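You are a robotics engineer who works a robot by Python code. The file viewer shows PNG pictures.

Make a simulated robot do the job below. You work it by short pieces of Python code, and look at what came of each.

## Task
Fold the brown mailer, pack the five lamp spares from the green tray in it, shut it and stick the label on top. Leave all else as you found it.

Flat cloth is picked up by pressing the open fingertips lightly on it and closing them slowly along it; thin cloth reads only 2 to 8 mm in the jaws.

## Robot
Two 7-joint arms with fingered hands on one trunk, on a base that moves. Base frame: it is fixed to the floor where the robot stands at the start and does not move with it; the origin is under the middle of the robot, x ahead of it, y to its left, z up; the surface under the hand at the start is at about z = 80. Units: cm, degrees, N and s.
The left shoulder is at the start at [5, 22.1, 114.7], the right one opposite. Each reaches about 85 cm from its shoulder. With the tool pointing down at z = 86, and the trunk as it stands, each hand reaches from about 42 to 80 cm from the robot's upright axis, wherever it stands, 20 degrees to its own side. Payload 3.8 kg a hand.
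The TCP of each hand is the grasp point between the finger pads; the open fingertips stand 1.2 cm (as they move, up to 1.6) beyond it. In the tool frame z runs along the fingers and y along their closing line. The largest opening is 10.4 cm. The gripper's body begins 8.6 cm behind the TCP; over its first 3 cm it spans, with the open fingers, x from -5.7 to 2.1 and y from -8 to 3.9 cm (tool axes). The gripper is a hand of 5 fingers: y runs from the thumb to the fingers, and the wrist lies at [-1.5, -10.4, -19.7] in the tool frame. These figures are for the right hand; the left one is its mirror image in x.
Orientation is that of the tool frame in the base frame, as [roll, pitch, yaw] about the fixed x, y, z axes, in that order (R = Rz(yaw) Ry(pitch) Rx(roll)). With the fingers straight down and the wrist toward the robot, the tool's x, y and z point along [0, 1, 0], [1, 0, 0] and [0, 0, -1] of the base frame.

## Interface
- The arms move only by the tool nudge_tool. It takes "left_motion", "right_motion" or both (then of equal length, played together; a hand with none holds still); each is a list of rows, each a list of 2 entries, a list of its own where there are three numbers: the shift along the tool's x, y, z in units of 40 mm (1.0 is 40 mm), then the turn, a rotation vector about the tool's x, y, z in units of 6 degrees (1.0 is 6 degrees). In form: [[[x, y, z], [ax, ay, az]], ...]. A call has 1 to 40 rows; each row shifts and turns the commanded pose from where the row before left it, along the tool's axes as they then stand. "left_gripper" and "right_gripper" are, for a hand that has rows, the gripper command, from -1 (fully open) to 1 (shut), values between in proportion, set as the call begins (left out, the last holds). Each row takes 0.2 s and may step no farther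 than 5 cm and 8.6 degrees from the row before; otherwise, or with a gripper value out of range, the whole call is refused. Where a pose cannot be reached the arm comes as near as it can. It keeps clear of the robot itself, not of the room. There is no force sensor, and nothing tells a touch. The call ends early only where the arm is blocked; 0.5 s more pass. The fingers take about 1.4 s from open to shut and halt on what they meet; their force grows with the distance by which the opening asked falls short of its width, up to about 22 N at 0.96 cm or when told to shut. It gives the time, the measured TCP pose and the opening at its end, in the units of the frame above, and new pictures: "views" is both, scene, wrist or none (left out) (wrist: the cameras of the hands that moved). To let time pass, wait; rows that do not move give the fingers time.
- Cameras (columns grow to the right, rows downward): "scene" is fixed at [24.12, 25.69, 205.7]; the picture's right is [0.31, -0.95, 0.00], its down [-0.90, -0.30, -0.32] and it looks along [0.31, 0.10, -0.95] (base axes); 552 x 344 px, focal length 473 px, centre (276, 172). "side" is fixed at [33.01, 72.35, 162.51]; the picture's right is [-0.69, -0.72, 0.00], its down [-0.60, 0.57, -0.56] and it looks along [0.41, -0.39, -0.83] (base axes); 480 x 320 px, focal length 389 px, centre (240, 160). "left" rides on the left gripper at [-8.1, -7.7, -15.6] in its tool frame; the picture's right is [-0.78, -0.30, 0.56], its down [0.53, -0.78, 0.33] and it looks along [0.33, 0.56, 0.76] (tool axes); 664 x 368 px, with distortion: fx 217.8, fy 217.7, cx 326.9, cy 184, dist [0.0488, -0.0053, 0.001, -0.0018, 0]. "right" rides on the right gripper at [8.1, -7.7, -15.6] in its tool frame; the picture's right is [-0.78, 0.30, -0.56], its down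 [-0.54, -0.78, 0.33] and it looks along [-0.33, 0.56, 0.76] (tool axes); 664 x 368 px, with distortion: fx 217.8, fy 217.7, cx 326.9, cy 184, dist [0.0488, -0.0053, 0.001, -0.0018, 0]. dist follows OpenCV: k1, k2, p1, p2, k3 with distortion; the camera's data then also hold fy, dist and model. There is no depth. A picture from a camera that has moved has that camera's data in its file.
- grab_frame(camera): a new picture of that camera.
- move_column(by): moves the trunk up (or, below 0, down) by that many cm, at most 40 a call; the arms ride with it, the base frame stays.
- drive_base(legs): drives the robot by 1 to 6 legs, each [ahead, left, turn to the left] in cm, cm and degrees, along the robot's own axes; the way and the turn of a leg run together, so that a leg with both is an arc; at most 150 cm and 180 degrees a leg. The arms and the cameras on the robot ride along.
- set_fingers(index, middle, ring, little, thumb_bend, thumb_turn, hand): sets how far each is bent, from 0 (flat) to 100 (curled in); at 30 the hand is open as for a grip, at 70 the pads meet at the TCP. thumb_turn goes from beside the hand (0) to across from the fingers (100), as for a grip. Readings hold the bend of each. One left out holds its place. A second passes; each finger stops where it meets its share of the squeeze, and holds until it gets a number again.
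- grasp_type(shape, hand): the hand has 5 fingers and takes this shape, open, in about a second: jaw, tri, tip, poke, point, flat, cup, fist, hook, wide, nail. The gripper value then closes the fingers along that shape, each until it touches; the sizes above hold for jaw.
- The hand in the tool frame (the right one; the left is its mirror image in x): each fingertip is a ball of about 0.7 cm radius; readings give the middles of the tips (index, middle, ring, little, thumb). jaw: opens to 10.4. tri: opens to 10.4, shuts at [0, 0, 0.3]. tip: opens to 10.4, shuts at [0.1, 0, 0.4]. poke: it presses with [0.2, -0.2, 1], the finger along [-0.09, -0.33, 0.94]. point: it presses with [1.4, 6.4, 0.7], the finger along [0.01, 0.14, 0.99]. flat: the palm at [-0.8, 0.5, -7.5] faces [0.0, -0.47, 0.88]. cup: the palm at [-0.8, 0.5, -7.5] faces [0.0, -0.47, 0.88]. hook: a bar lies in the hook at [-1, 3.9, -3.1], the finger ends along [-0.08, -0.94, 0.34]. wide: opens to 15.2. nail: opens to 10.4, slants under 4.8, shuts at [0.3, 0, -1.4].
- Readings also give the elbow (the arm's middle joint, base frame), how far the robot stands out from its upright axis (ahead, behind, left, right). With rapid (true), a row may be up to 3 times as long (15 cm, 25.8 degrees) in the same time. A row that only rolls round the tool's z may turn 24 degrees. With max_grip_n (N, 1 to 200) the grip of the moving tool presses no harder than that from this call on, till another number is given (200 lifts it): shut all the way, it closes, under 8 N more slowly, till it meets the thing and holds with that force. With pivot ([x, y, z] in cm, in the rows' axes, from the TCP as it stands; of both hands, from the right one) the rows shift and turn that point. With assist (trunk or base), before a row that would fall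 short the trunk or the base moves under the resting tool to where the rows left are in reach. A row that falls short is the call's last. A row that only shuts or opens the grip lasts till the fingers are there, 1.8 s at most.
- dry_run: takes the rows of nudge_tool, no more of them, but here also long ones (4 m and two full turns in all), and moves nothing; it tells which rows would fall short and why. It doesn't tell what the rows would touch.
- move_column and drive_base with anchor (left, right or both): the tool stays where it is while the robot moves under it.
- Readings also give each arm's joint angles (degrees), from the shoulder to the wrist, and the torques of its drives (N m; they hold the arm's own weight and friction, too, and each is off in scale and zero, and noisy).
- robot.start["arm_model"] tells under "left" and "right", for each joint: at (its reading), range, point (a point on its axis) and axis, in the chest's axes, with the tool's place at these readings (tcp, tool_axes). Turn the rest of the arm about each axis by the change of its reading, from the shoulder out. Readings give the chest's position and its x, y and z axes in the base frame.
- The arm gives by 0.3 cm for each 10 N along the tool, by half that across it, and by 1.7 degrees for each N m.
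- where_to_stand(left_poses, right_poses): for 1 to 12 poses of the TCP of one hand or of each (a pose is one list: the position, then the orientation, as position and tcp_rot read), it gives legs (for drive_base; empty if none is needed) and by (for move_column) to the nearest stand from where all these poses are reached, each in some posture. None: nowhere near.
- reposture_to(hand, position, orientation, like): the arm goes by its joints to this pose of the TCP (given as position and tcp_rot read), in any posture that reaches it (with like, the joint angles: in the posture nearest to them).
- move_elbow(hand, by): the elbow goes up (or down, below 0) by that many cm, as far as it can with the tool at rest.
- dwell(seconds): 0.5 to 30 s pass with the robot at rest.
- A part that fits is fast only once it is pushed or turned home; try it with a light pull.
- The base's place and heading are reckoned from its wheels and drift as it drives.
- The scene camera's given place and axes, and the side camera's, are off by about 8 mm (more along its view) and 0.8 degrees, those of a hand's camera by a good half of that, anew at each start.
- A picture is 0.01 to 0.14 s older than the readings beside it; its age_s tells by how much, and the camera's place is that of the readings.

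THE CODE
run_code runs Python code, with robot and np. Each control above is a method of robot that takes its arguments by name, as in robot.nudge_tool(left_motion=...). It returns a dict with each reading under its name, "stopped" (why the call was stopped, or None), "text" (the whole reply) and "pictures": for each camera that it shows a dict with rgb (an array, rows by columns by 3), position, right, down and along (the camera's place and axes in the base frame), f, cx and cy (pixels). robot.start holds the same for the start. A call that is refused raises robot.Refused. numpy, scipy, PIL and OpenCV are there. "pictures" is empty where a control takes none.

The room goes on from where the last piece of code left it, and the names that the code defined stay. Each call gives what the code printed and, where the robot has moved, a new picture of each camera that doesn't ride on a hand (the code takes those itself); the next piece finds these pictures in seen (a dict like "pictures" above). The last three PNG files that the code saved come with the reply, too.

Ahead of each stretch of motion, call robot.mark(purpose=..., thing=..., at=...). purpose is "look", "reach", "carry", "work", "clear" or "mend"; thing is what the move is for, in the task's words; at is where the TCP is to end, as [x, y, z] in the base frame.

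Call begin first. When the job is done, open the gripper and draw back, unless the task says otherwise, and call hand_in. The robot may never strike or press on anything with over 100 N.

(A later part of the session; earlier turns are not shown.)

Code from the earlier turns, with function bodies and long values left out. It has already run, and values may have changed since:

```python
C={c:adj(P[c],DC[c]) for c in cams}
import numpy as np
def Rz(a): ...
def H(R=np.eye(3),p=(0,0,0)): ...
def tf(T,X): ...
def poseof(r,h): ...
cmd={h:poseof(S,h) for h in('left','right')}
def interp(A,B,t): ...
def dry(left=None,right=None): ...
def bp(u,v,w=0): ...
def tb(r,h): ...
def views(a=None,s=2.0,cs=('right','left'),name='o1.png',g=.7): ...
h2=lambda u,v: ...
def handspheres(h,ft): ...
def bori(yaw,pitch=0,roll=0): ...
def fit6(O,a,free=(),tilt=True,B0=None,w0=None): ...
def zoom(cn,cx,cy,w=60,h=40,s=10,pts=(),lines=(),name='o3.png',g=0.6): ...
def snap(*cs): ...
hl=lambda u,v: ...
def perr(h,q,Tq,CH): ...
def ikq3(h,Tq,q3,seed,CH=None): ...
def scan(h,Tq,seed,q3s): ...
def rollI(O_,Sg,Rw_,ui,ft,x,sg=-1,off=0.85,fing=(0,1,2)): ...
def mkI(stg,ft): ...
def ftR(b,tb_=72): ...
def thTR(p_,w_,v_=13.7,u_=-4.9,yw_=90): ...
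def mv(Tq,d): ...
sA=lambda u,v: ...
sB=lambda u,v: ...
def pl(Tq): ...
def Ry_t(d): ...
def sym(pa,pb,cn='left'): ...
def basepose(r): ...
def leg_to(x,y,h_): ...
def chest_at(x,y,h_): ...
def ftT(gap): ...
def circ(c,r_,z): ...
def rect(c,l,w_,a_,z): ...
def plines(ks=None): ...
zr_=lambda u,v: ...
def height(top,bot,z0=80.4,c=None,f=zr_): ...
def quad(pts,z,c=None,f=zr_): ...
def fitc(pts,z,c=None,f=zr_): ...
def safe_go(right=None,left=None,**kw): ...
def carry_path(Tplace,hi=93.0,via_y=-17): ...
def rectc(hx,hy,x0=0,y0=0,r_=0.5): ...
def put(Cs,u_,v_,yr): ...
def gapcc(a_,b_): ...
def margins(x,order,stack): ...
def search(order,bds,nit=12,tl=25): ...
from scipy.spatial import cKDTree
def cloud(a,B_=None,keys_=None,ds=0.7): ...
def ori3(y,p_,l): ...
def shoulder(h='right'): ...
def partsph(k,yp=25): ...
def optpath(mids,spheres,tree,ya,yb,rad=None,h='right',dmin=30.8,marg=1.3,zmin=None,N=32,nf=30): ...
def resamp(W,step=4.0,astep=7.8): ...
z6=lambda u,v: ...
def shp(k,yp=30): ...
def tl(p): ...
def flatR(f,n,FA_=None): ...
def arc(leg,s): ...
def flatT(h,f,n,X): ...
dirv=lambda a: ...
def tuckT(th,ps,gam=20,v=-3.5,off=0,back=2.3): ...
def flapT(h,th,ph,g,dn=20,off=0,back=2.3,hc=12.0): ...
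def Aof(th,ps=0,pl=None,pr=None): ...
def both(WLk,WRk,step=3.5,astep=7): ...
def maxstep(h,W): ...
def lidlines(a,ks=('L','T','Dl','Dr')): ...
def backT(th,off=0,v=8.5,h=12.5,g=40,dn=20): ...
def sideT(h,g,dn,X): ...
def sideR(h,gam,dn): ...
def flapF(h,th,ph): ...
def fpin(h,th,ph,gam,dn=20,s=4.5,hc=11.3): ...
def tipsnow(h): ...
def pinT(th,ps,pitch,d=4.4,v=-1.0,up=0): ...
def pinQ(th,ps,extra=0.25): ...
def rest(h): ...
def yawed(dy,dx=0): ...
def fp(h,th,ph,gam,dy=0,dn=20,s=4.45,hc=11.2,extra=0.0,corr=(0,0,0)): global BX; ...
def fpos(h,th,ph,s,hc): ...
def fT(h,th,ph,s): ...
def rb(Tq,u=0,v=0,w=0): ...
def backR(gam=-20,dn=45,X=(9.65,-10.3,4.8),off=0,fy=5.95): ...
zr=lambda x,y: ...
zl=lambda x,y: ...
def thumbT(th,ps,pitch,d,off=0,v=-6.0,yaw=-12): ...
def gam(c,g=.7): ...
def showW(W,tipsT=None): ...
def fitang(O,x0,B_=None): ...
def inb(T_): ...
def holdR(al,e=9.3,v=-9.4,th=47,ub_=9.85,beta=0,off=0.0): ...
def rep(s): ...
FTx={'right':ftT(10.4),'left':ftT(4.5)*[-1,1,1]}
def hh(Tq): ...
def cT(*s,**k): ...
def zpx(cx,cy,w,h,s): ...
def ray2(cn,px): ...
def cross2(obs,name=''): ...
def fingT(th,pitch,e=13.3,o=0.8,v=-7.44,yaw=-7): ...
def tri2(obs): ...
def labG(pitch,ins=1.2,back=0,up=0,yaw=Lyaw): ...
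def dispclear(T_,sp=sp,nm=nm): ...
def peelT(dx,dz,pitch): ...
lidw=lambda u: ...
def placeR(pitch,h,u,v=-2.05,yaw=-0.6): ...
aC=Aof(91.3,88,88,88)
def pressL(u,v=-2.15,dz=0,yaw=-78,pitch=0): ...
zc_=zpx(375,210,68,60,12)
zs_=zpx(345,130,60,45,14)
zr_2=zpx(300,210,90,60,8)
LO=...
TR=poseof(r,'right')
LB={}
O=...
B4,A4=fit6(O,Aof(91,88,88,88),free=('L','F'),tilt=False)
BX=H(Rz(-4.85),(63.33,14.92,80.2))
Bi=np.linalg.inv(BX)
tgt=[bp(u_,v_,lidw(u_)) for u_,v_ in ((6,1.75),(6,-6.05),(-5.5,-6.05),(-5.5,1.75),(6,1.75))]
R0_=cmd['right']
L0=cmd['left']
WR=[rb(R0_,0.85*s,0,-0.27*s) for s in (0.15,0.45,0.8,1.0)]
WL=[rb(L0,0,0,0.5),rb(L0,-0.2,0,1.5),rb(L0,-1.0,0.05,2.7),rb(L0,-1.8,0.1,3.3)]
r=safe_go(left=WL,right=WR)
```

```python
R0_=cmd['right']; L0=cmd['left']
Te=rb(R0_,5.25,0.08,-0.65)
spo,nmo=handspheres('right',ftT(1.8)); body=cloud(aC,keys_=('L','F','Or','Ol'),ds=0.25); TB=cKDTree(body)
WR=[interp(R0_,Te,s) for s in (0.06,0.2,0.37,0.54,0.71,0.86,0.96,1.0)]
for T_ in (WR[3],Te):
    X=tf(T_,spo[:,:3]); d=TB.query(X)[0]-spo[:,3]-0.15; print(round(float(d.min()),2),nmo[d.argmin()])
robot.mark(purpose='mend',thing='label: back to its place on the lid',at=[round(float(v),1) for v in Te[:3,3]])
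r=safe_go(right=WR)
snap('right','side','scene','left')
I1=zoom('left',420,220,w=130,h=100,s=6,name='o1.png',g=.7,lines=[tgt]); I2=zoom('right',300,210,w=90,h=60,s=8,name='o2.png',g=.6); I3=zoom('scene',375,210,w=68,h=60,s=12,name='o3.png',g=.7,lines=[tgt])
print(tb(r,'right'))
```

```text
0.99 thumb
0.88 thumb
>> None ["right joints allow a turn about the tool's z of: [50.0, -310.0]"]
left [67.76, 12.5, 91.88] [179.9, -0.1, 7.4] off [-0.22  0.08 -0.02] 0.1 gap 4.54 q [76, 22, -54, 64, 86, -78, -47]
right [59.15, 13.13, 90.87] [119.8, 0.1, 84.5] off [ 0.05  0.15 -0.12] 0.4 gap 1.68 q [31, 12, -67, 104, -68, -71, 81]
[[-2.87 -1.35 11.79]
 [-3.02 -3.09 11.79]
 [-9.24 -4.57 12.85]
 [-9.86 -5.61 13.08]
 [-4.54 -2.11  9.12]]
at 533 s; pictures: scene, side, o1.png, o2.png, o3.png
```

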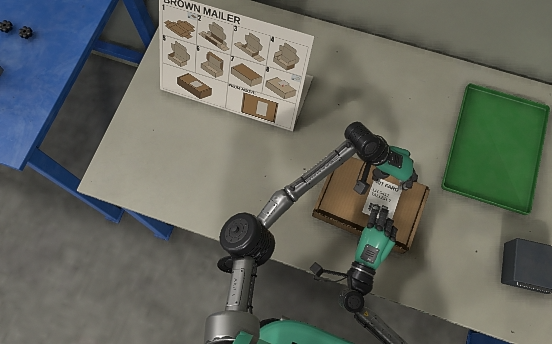

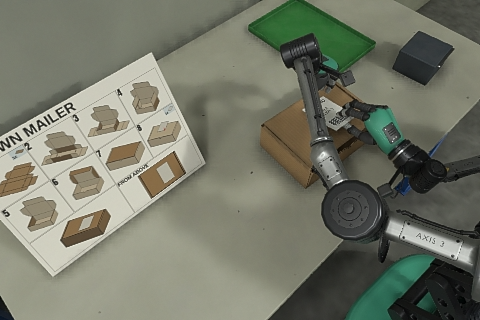

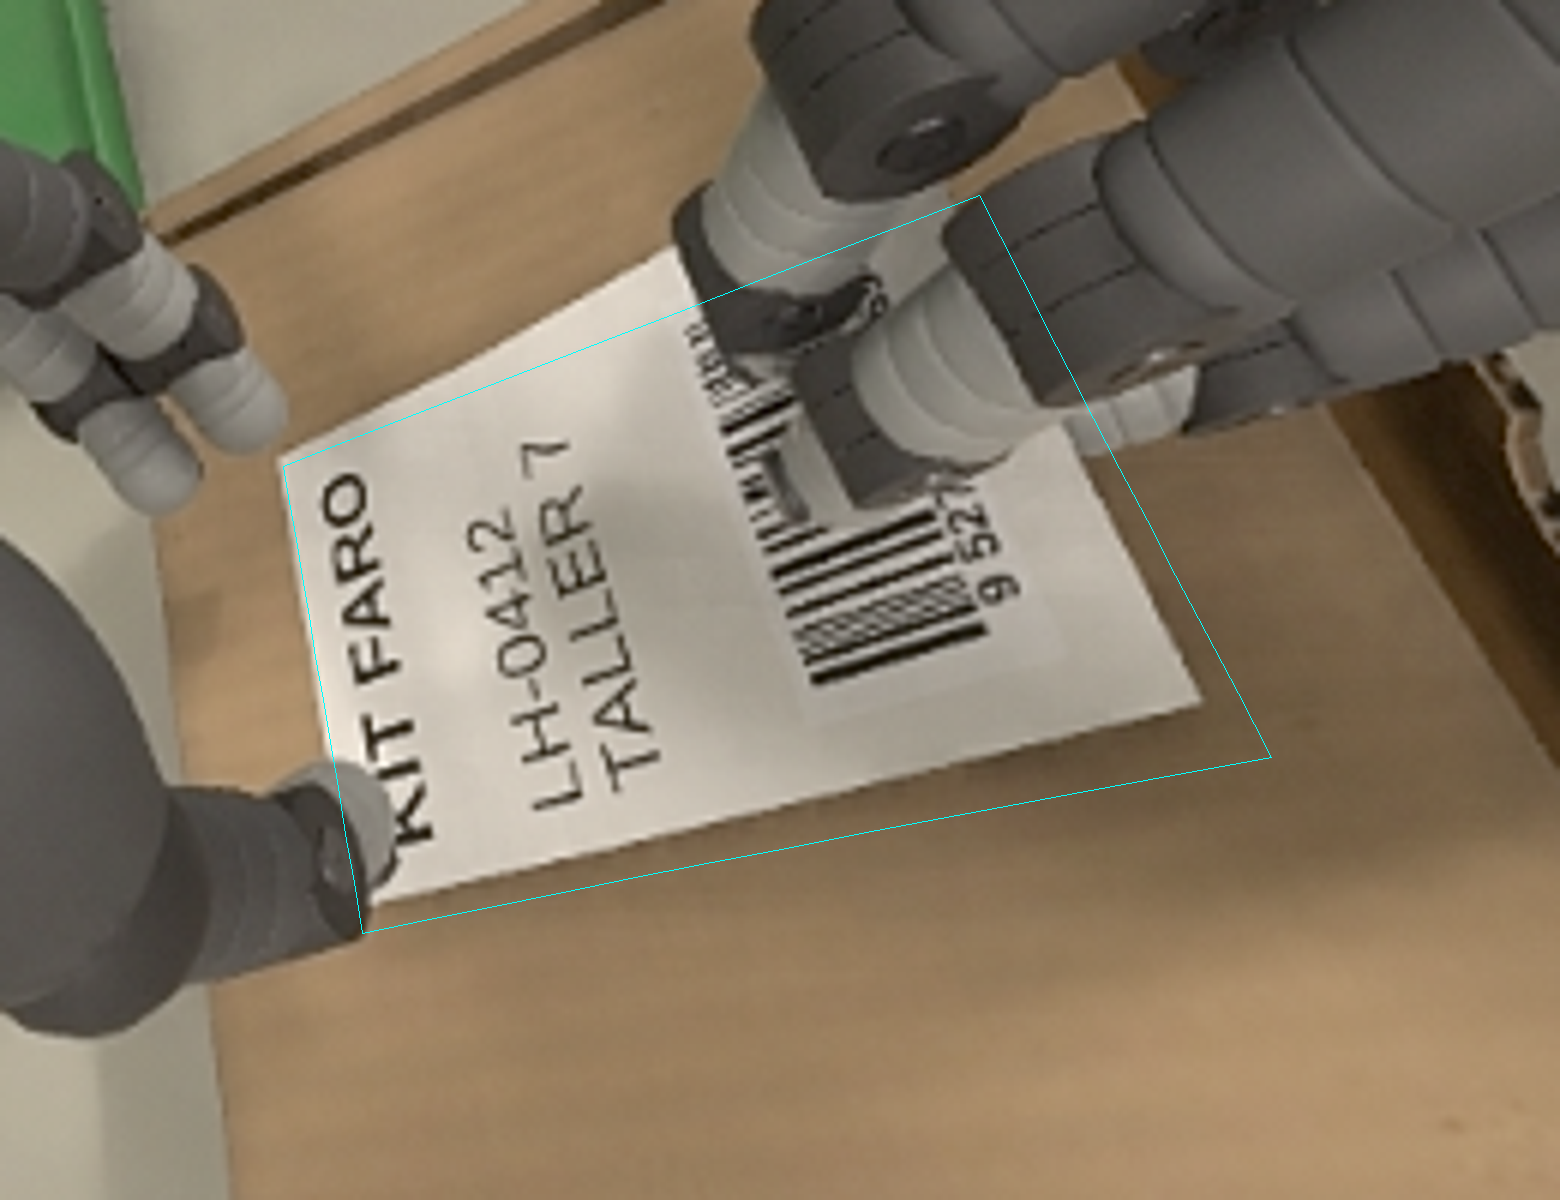

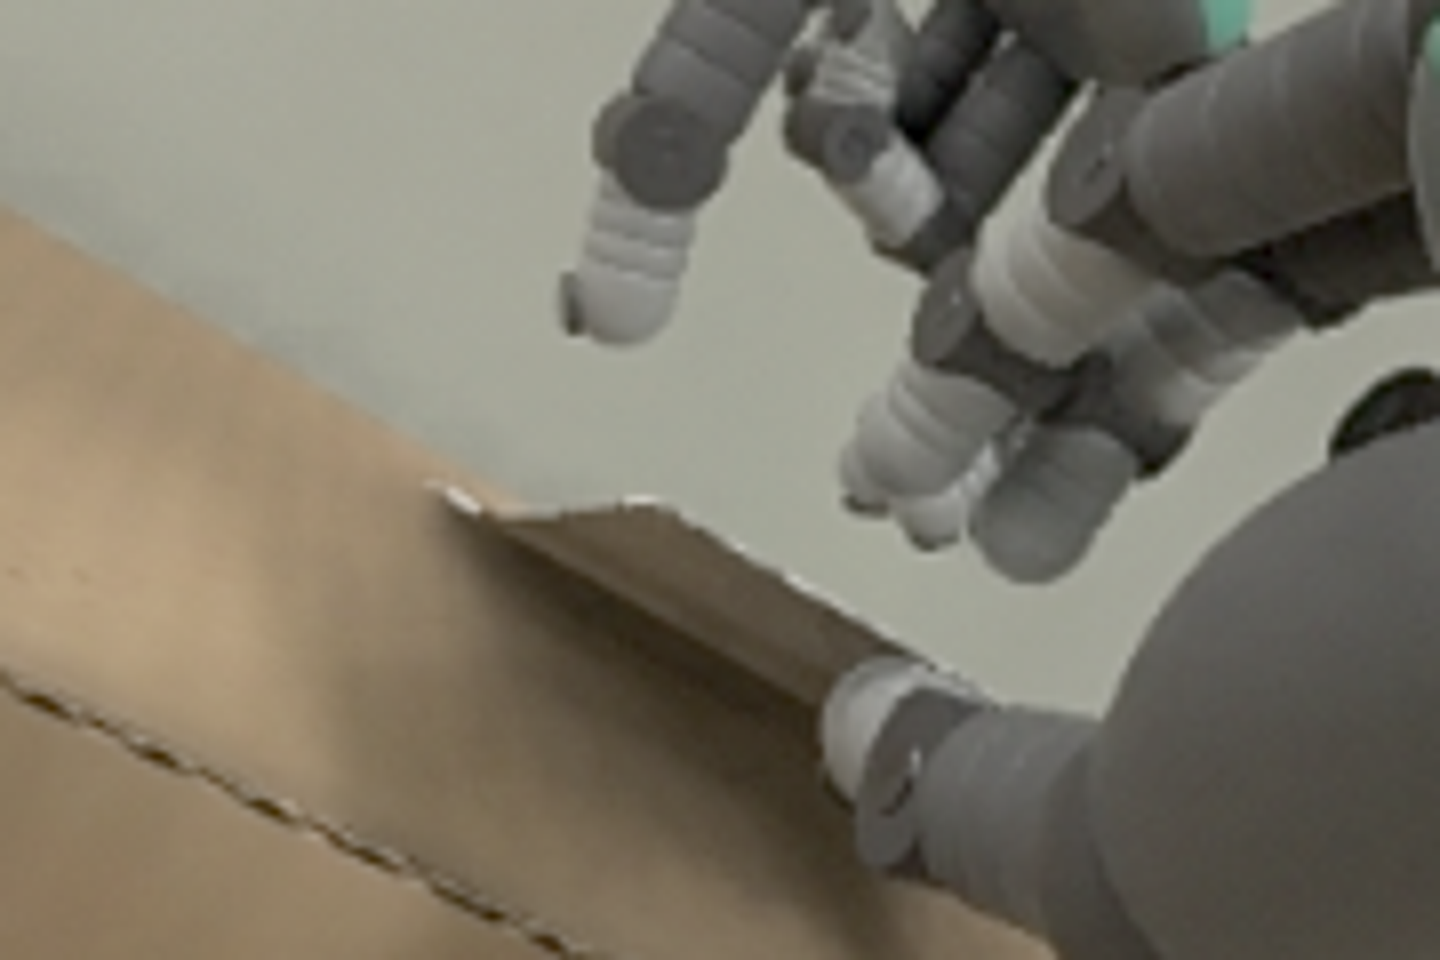

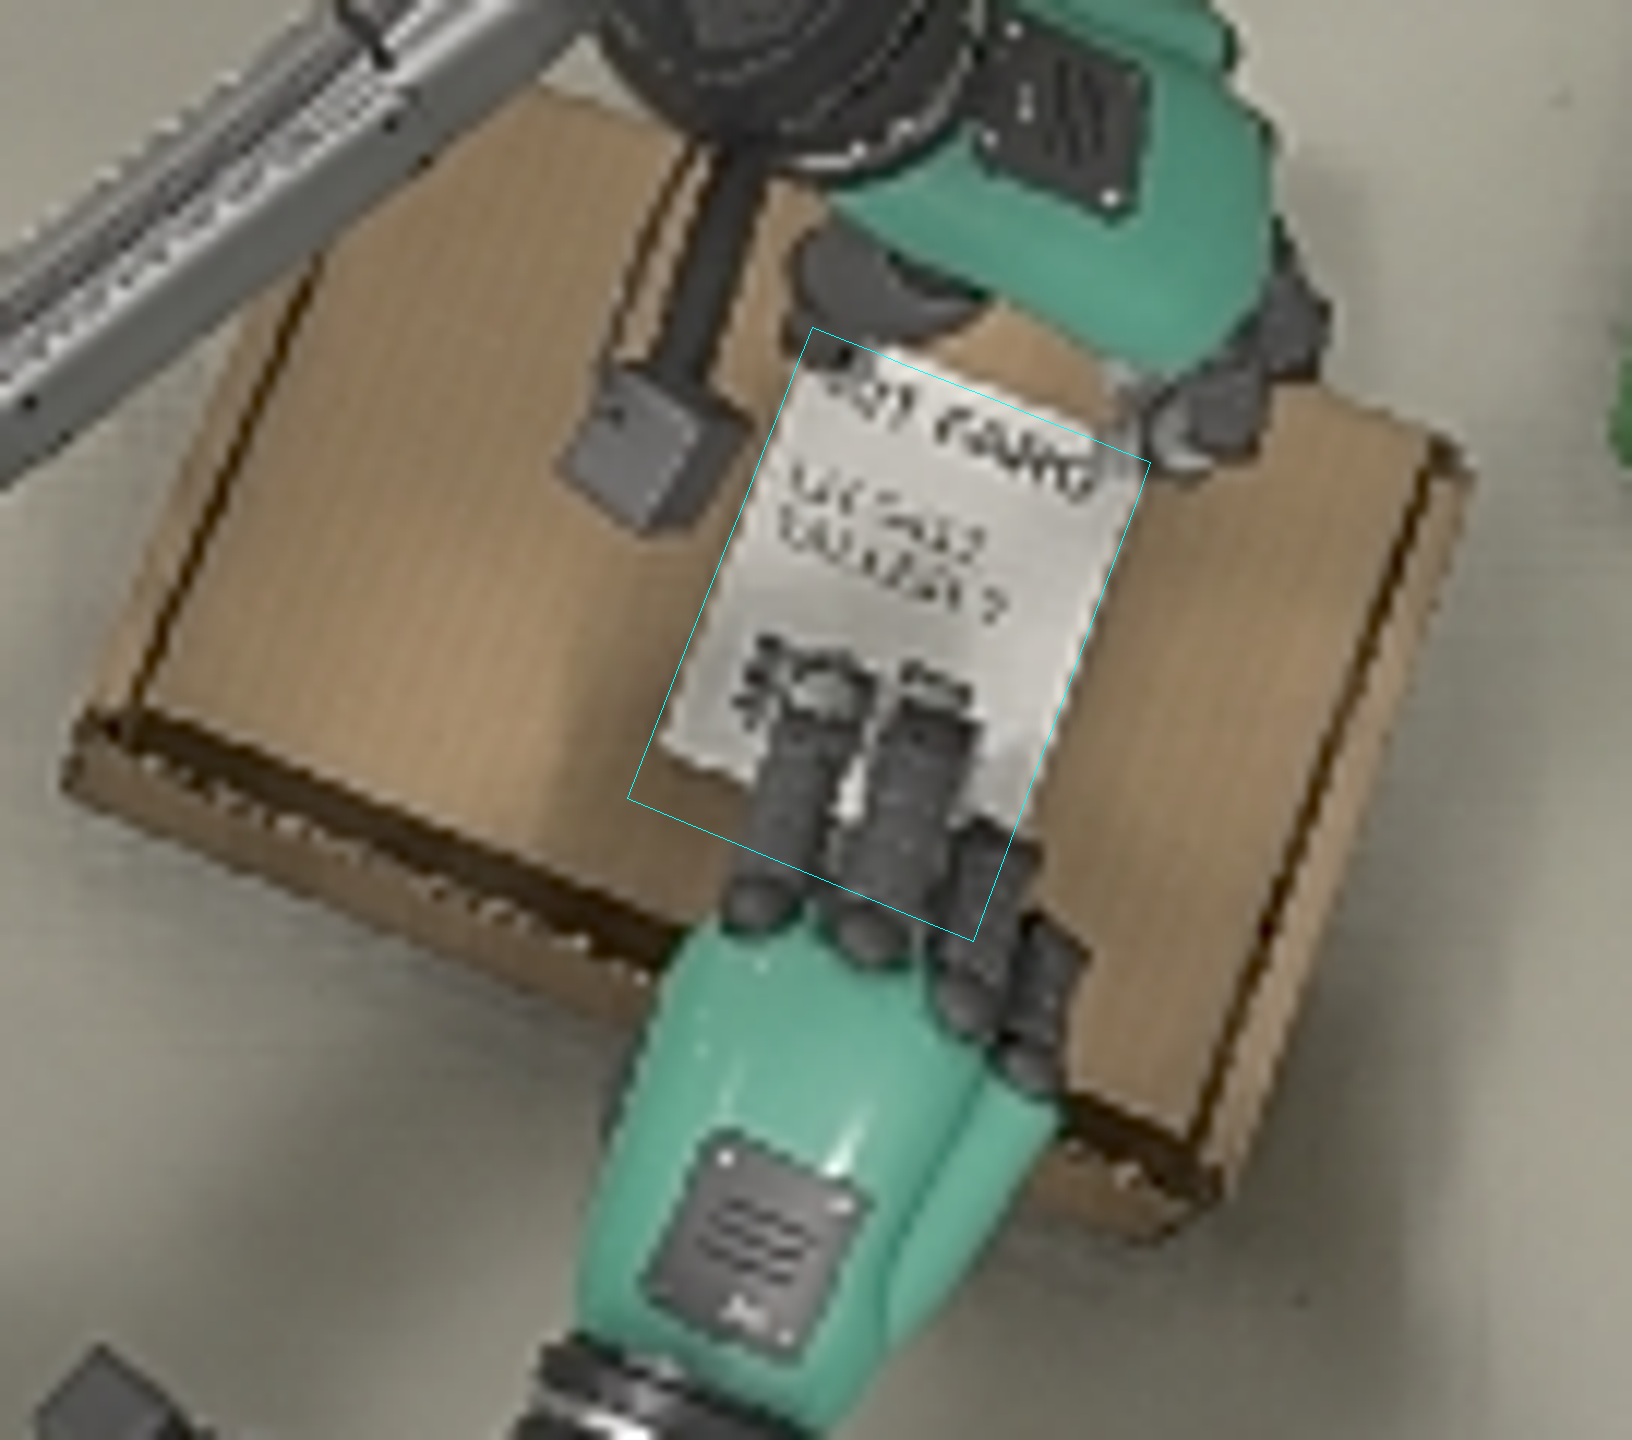

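```python
THr=np.array([0,-1.62,0.26])
def thumbR(u,w,pitch,v=-2.12,yaw=-0.6):
    R_=bori(yaw,pitch); return H(R_,bp(u,v,w)-R_@THr+np.array([0.05,-0.15,0.05]))
print(np.round(cmd['right'][:3,3]-thumbR(-4.54,9.12,60)[:3,3],2))
Te=thumbR(-4.68,8.5,54); R0_=cmd['right']; L0=cmd['left']
X=tf(Te,spo[:,:3]); d=TB.query(X)[0]-spo[:,3]-0.15; print(round(float(d.min()),2),nmo[d.argmin()])
uL=1.7
WL=[interp(L0,pressL(uL,dz=1.6),s) for s in (0.25,0.65,1.0)]+[pressL(uL,dz=z_) for z_ in (0.8,0.3,0.0,-0.2,-0.3)]
WR=[interp(R0_,Te,s) for s in (0.25,0.65,1.0)]+[Te]*5
spL,nmL=handspheres('left',FTx['left']); XR=tf(Te,spo[:,:3])
for T_ in (WL[2],WL[-1]):
    XL=tf(T_,spL[:,:3]); D=np.linalg.norm(XL[:,None]-XR[None],axis=2)-spL[:,3][:,None]-spo[:,3][None]; i,j=np.unravel_index(D.argmin(),D.shape); print(round(float(D.min()),1),nmL[i],nmo[j])
print(dry(left=WL,right=WR)[:100])
```

```text
[-0.16 -0.    0.09]
0.37 thumb_tip
2.9 thumb index_tip
3.0 thumb index_tip
every row is in reach
left fingertips at the last pose, as now bent (base frame): [[64.4, 9.5, 88.3]
at 533 s; pictures: scene, side
```

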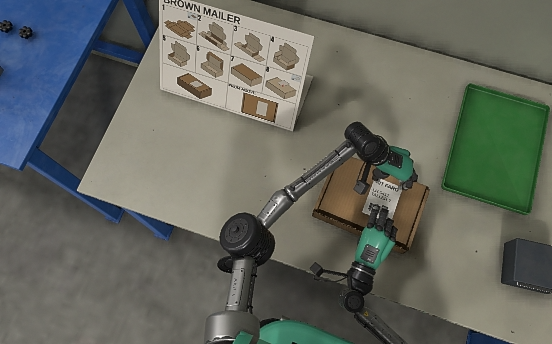

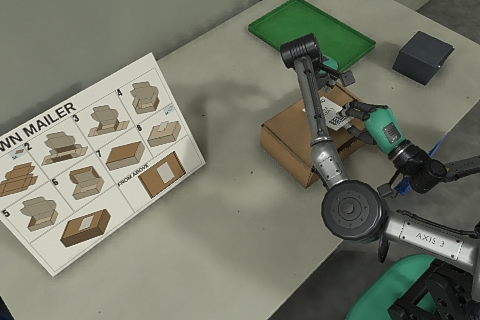

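```python
Te=thumbR(-4.8,8.5,54); WR=[interp(R0_,Te,s) for s in (0.25,0.65,1.0)]+[Te]*5
robot.mark(purpose='work',thing='press the label onto the lid',at=[round(float(v),1) for v in WL[-1][:3,3]])
r=safe_go(left=WL,right=WR)
snap('right','side','scene','left')
I1=zoom('left',420,220,w=130,h=100,s=6,name='o1.png',g=.7,lines=[tgt]); I2=zoom('right',300,220,w=70,h=50,s=11,name='o2.png',g=.6); I3=zoom('scene',375,210,w=68,h=60,s=12,name='o3.png',g=.7,lines=[tgt])
print(tb(r,'right'),tb(r,'left'))
```

```text
>> None ["left joints allow a turn about the tool's z of: [50.0, -190.0]", "right joints allow a turn about the tool's z of: [40.0, -300.0]"]
left [64.91, 12.47, 88.92] [179.8, -0.2, 7.4] off [-0.03 -0.16  0.4 ] 0.4 gap 4.56 q [69, 27, -54, 74, 84, -75, -44]
right [59.01, 13.11, 90.24] [125.8, 0.1, 84.7] off [-0.15  0.12  0.03] 0.3 gap 1.76 q [30, 11, -65, 105, -61, -71, 76]
[[-2.9  -1.38 11.04]
 [-3.04 -3.12 11.05]
 [-9.11 -4.63 12.75]
 [-9.7  -5.66 13.04]
 [-4.84 -2.15  8.55]] [[ 1.62 -5.51  8.44]
 [ 3.29 -4.97  8.35]
 [ 4.08 -1.08 14.15]
 [ 5.12 -0.77 14.92]
 [ 1.14  0.6   8.4 ]]
at 535 s; pictures: scene, side, o1.png, o2.png, o3.png
```

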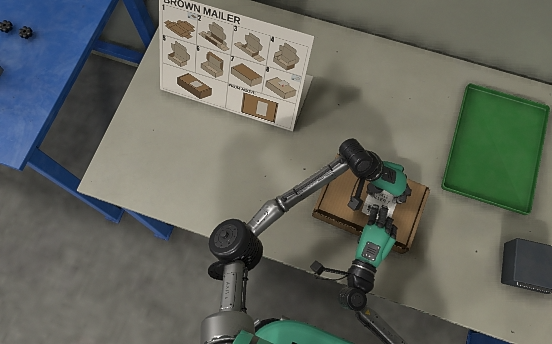

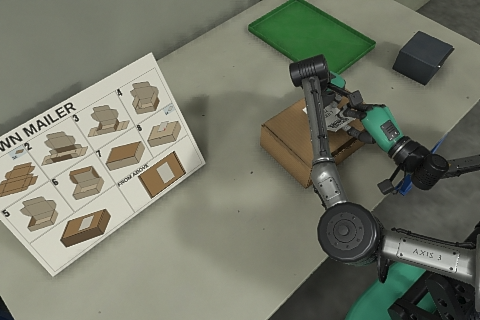

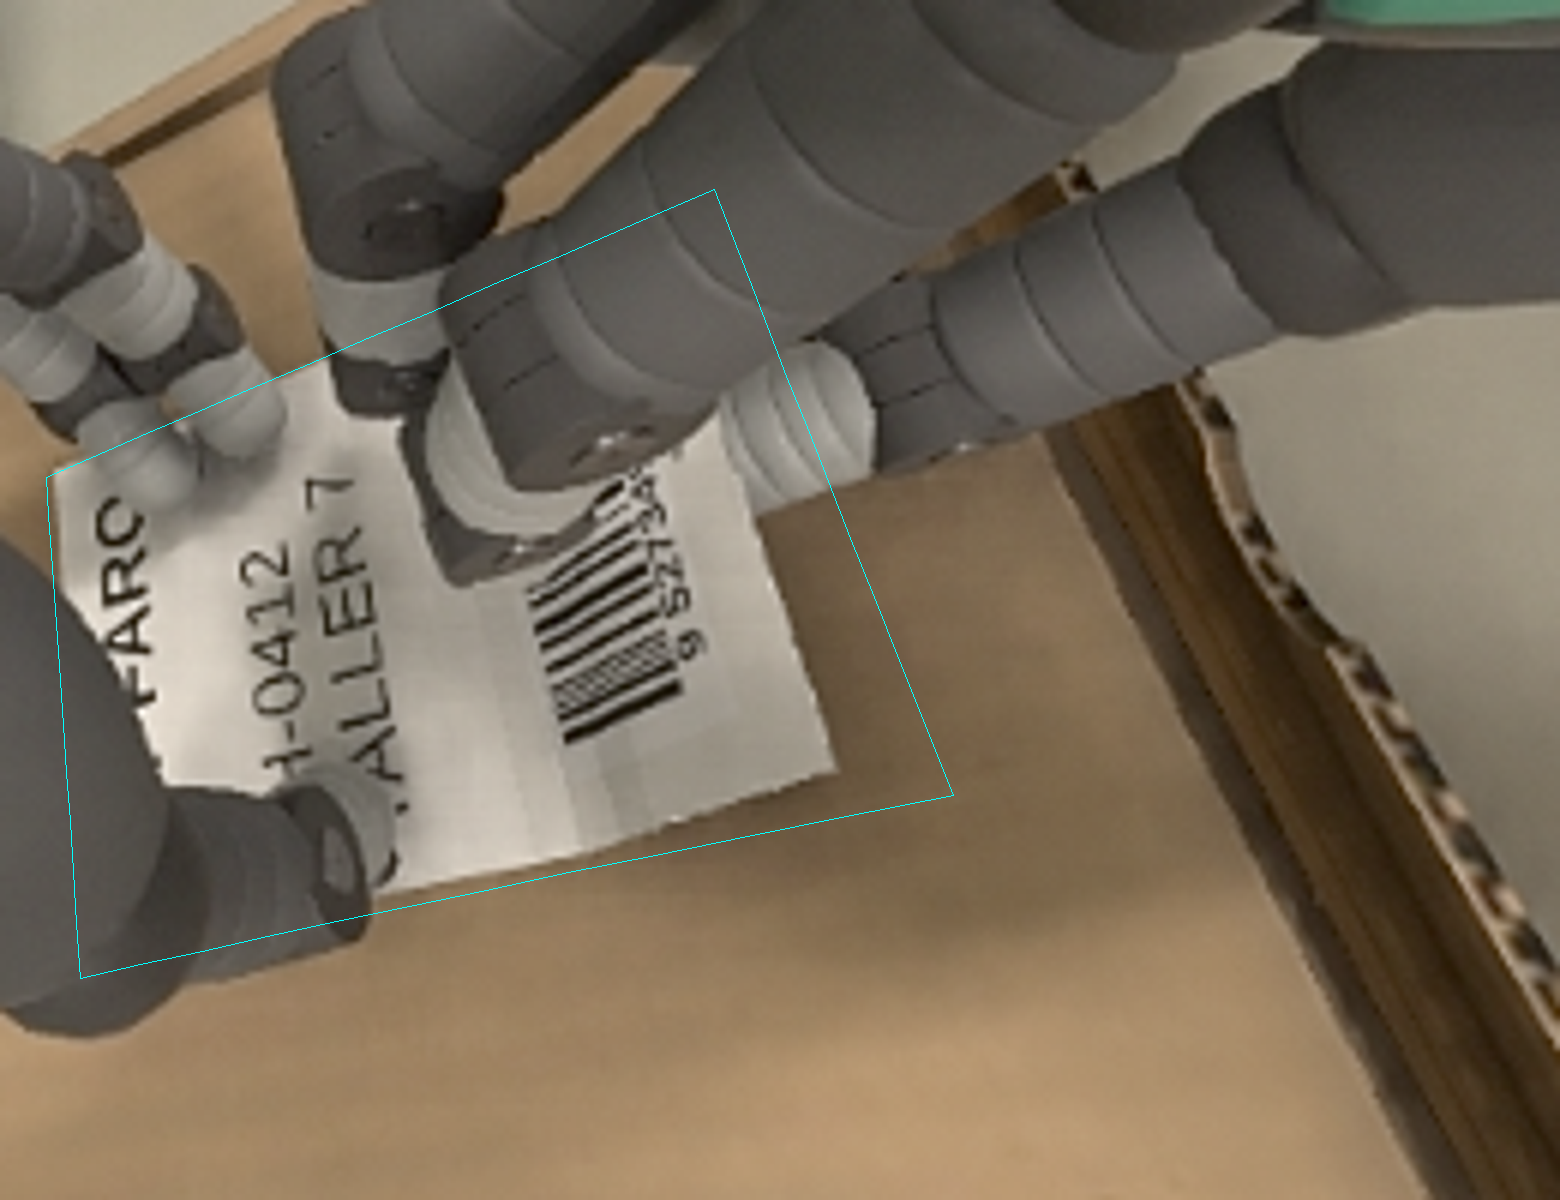

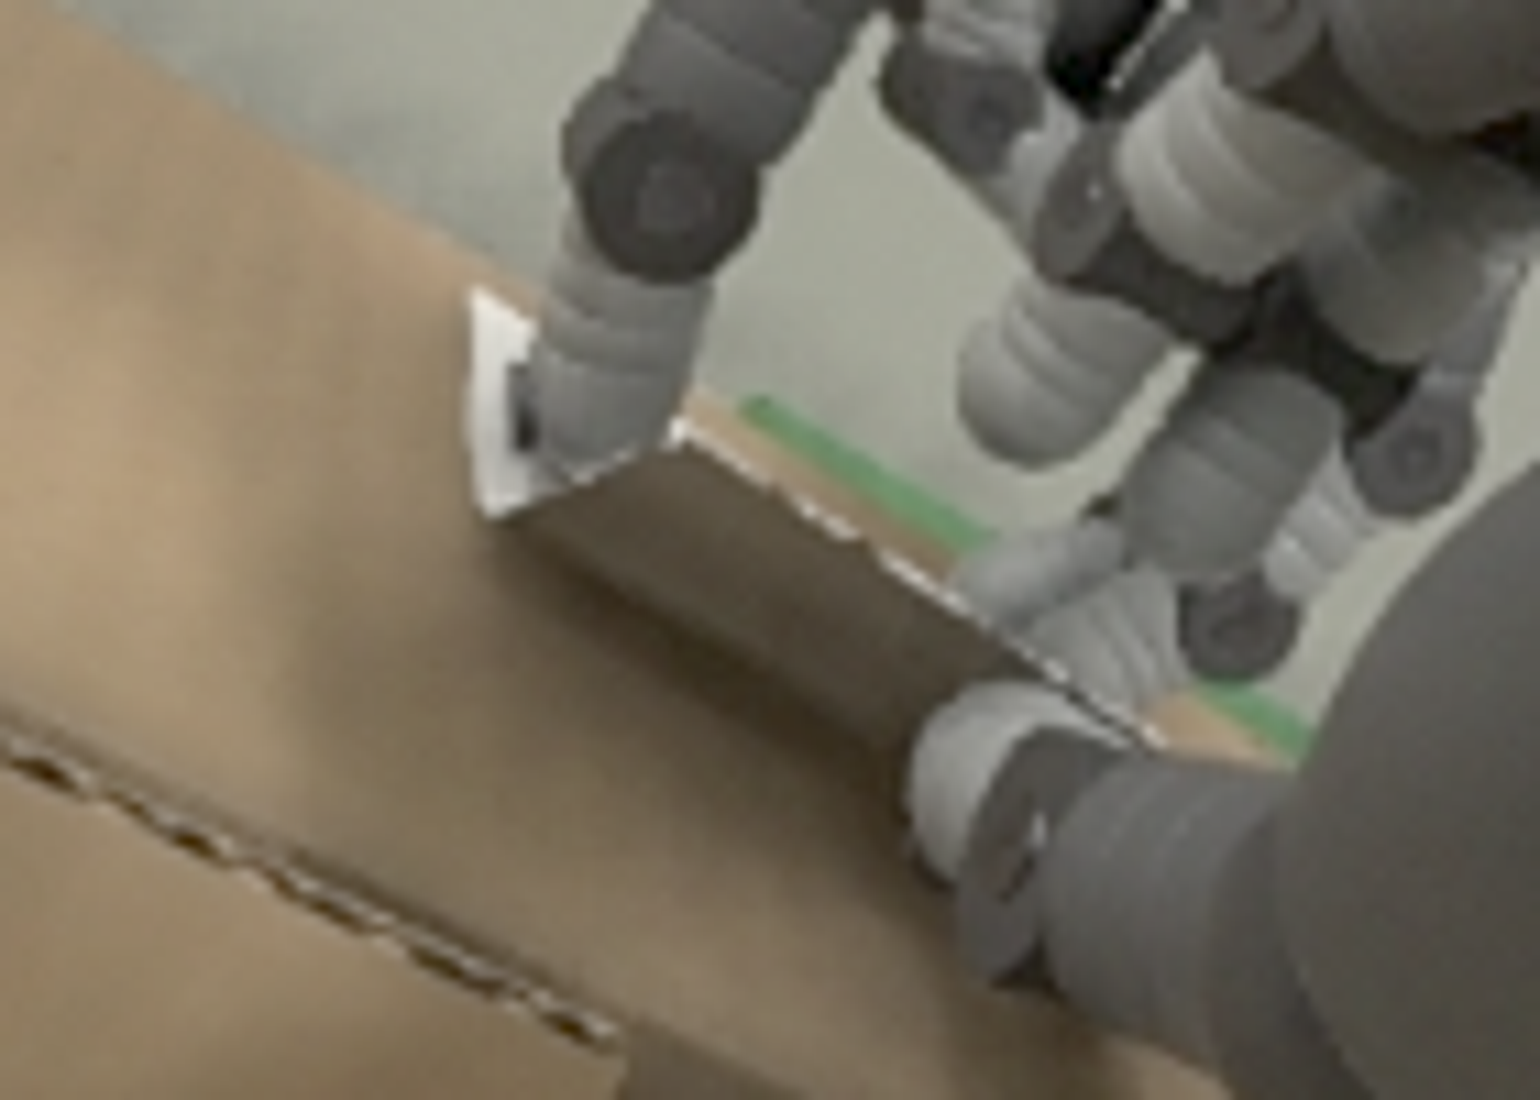

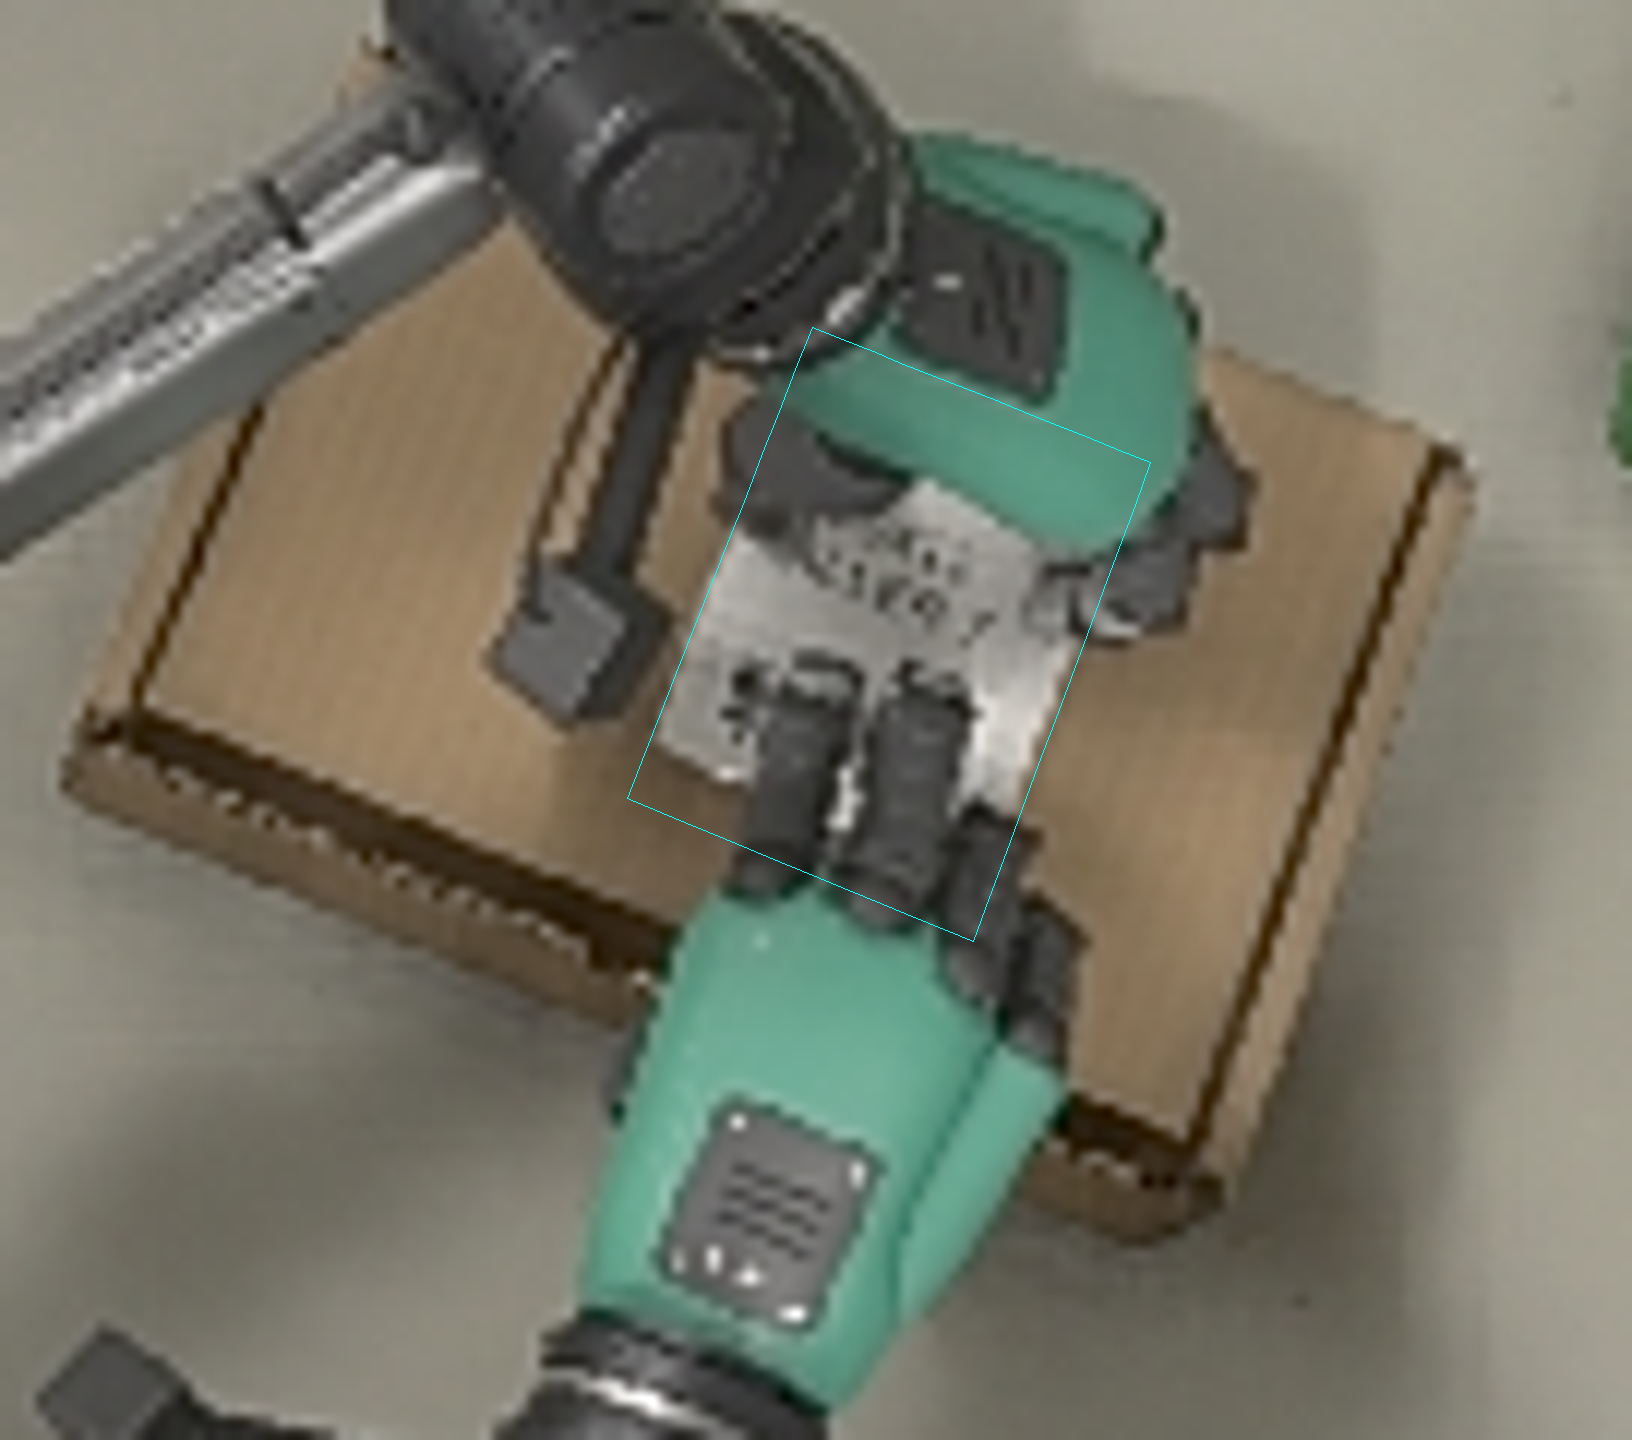

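```python
Cprev={k:dict(C[k]) for k in ('left','scene','right')}
WR=[thumbR(u_,8.52,54) for u_ in (-4.95,-5.25,-5.6,-5.95,-6.2)]
robot.mark(purpose='clear',thing='label',at=[round(float(v),1) for v in thumbR(-13,10.5,54)[:3,3]])
r=safe_go(right=WR)
snap('right','side','scene','left')
I1=zoom('left',420,220,w=130,h=100,s=6,name='o1.png',g=.7,lines=[tgt]); I2=zoom('right',300,220,w=70,h=50,s=11,name='o2.png',g=.6); I3=zoom('scene',375,210,w=68,h=60,s=12,name='o3.png',g=.7,lines=[tgt])
print(tb(r,'right'),tb(r,'left'))
```

```text
>> None ["right joints allow a turn about the tool's z of: [50.0, -310.0]"]
left [64.94, 12.47, 88.87] [179.6, -0.2, 7.3] off [-0.   -0.16  0.35] 0.5 gap 4.56 q [69, 27, -54, 74, 84, -75, -44]
right [57.69, 13.45, 90.27] [125.8, 0.1, 84.7] off [-0.07  0.34  0.04] 0.3 gap 1.65 q [29, 12, -66, 107, -62, -73, 75]
[[ -4.24  -1.15  11.07]
 [ -4.38  -2.89  11.08]
 [-10.45  -4.4   12.78]
 [-11.04  -5.43  13.07]
 [ -6.19  -1.92   8.58]] [[ 1.64 -5.5   8.4 ]
 [ 3.24 -4.99  8.31]
 [ 4.1  -1.07 14.09]
 [ 5.15 -0.75 14.87]
 [ 1.18  0.6   8.34]]
at 536 s; pictures: scene, side, o1.png, o2.png, o3.png
```

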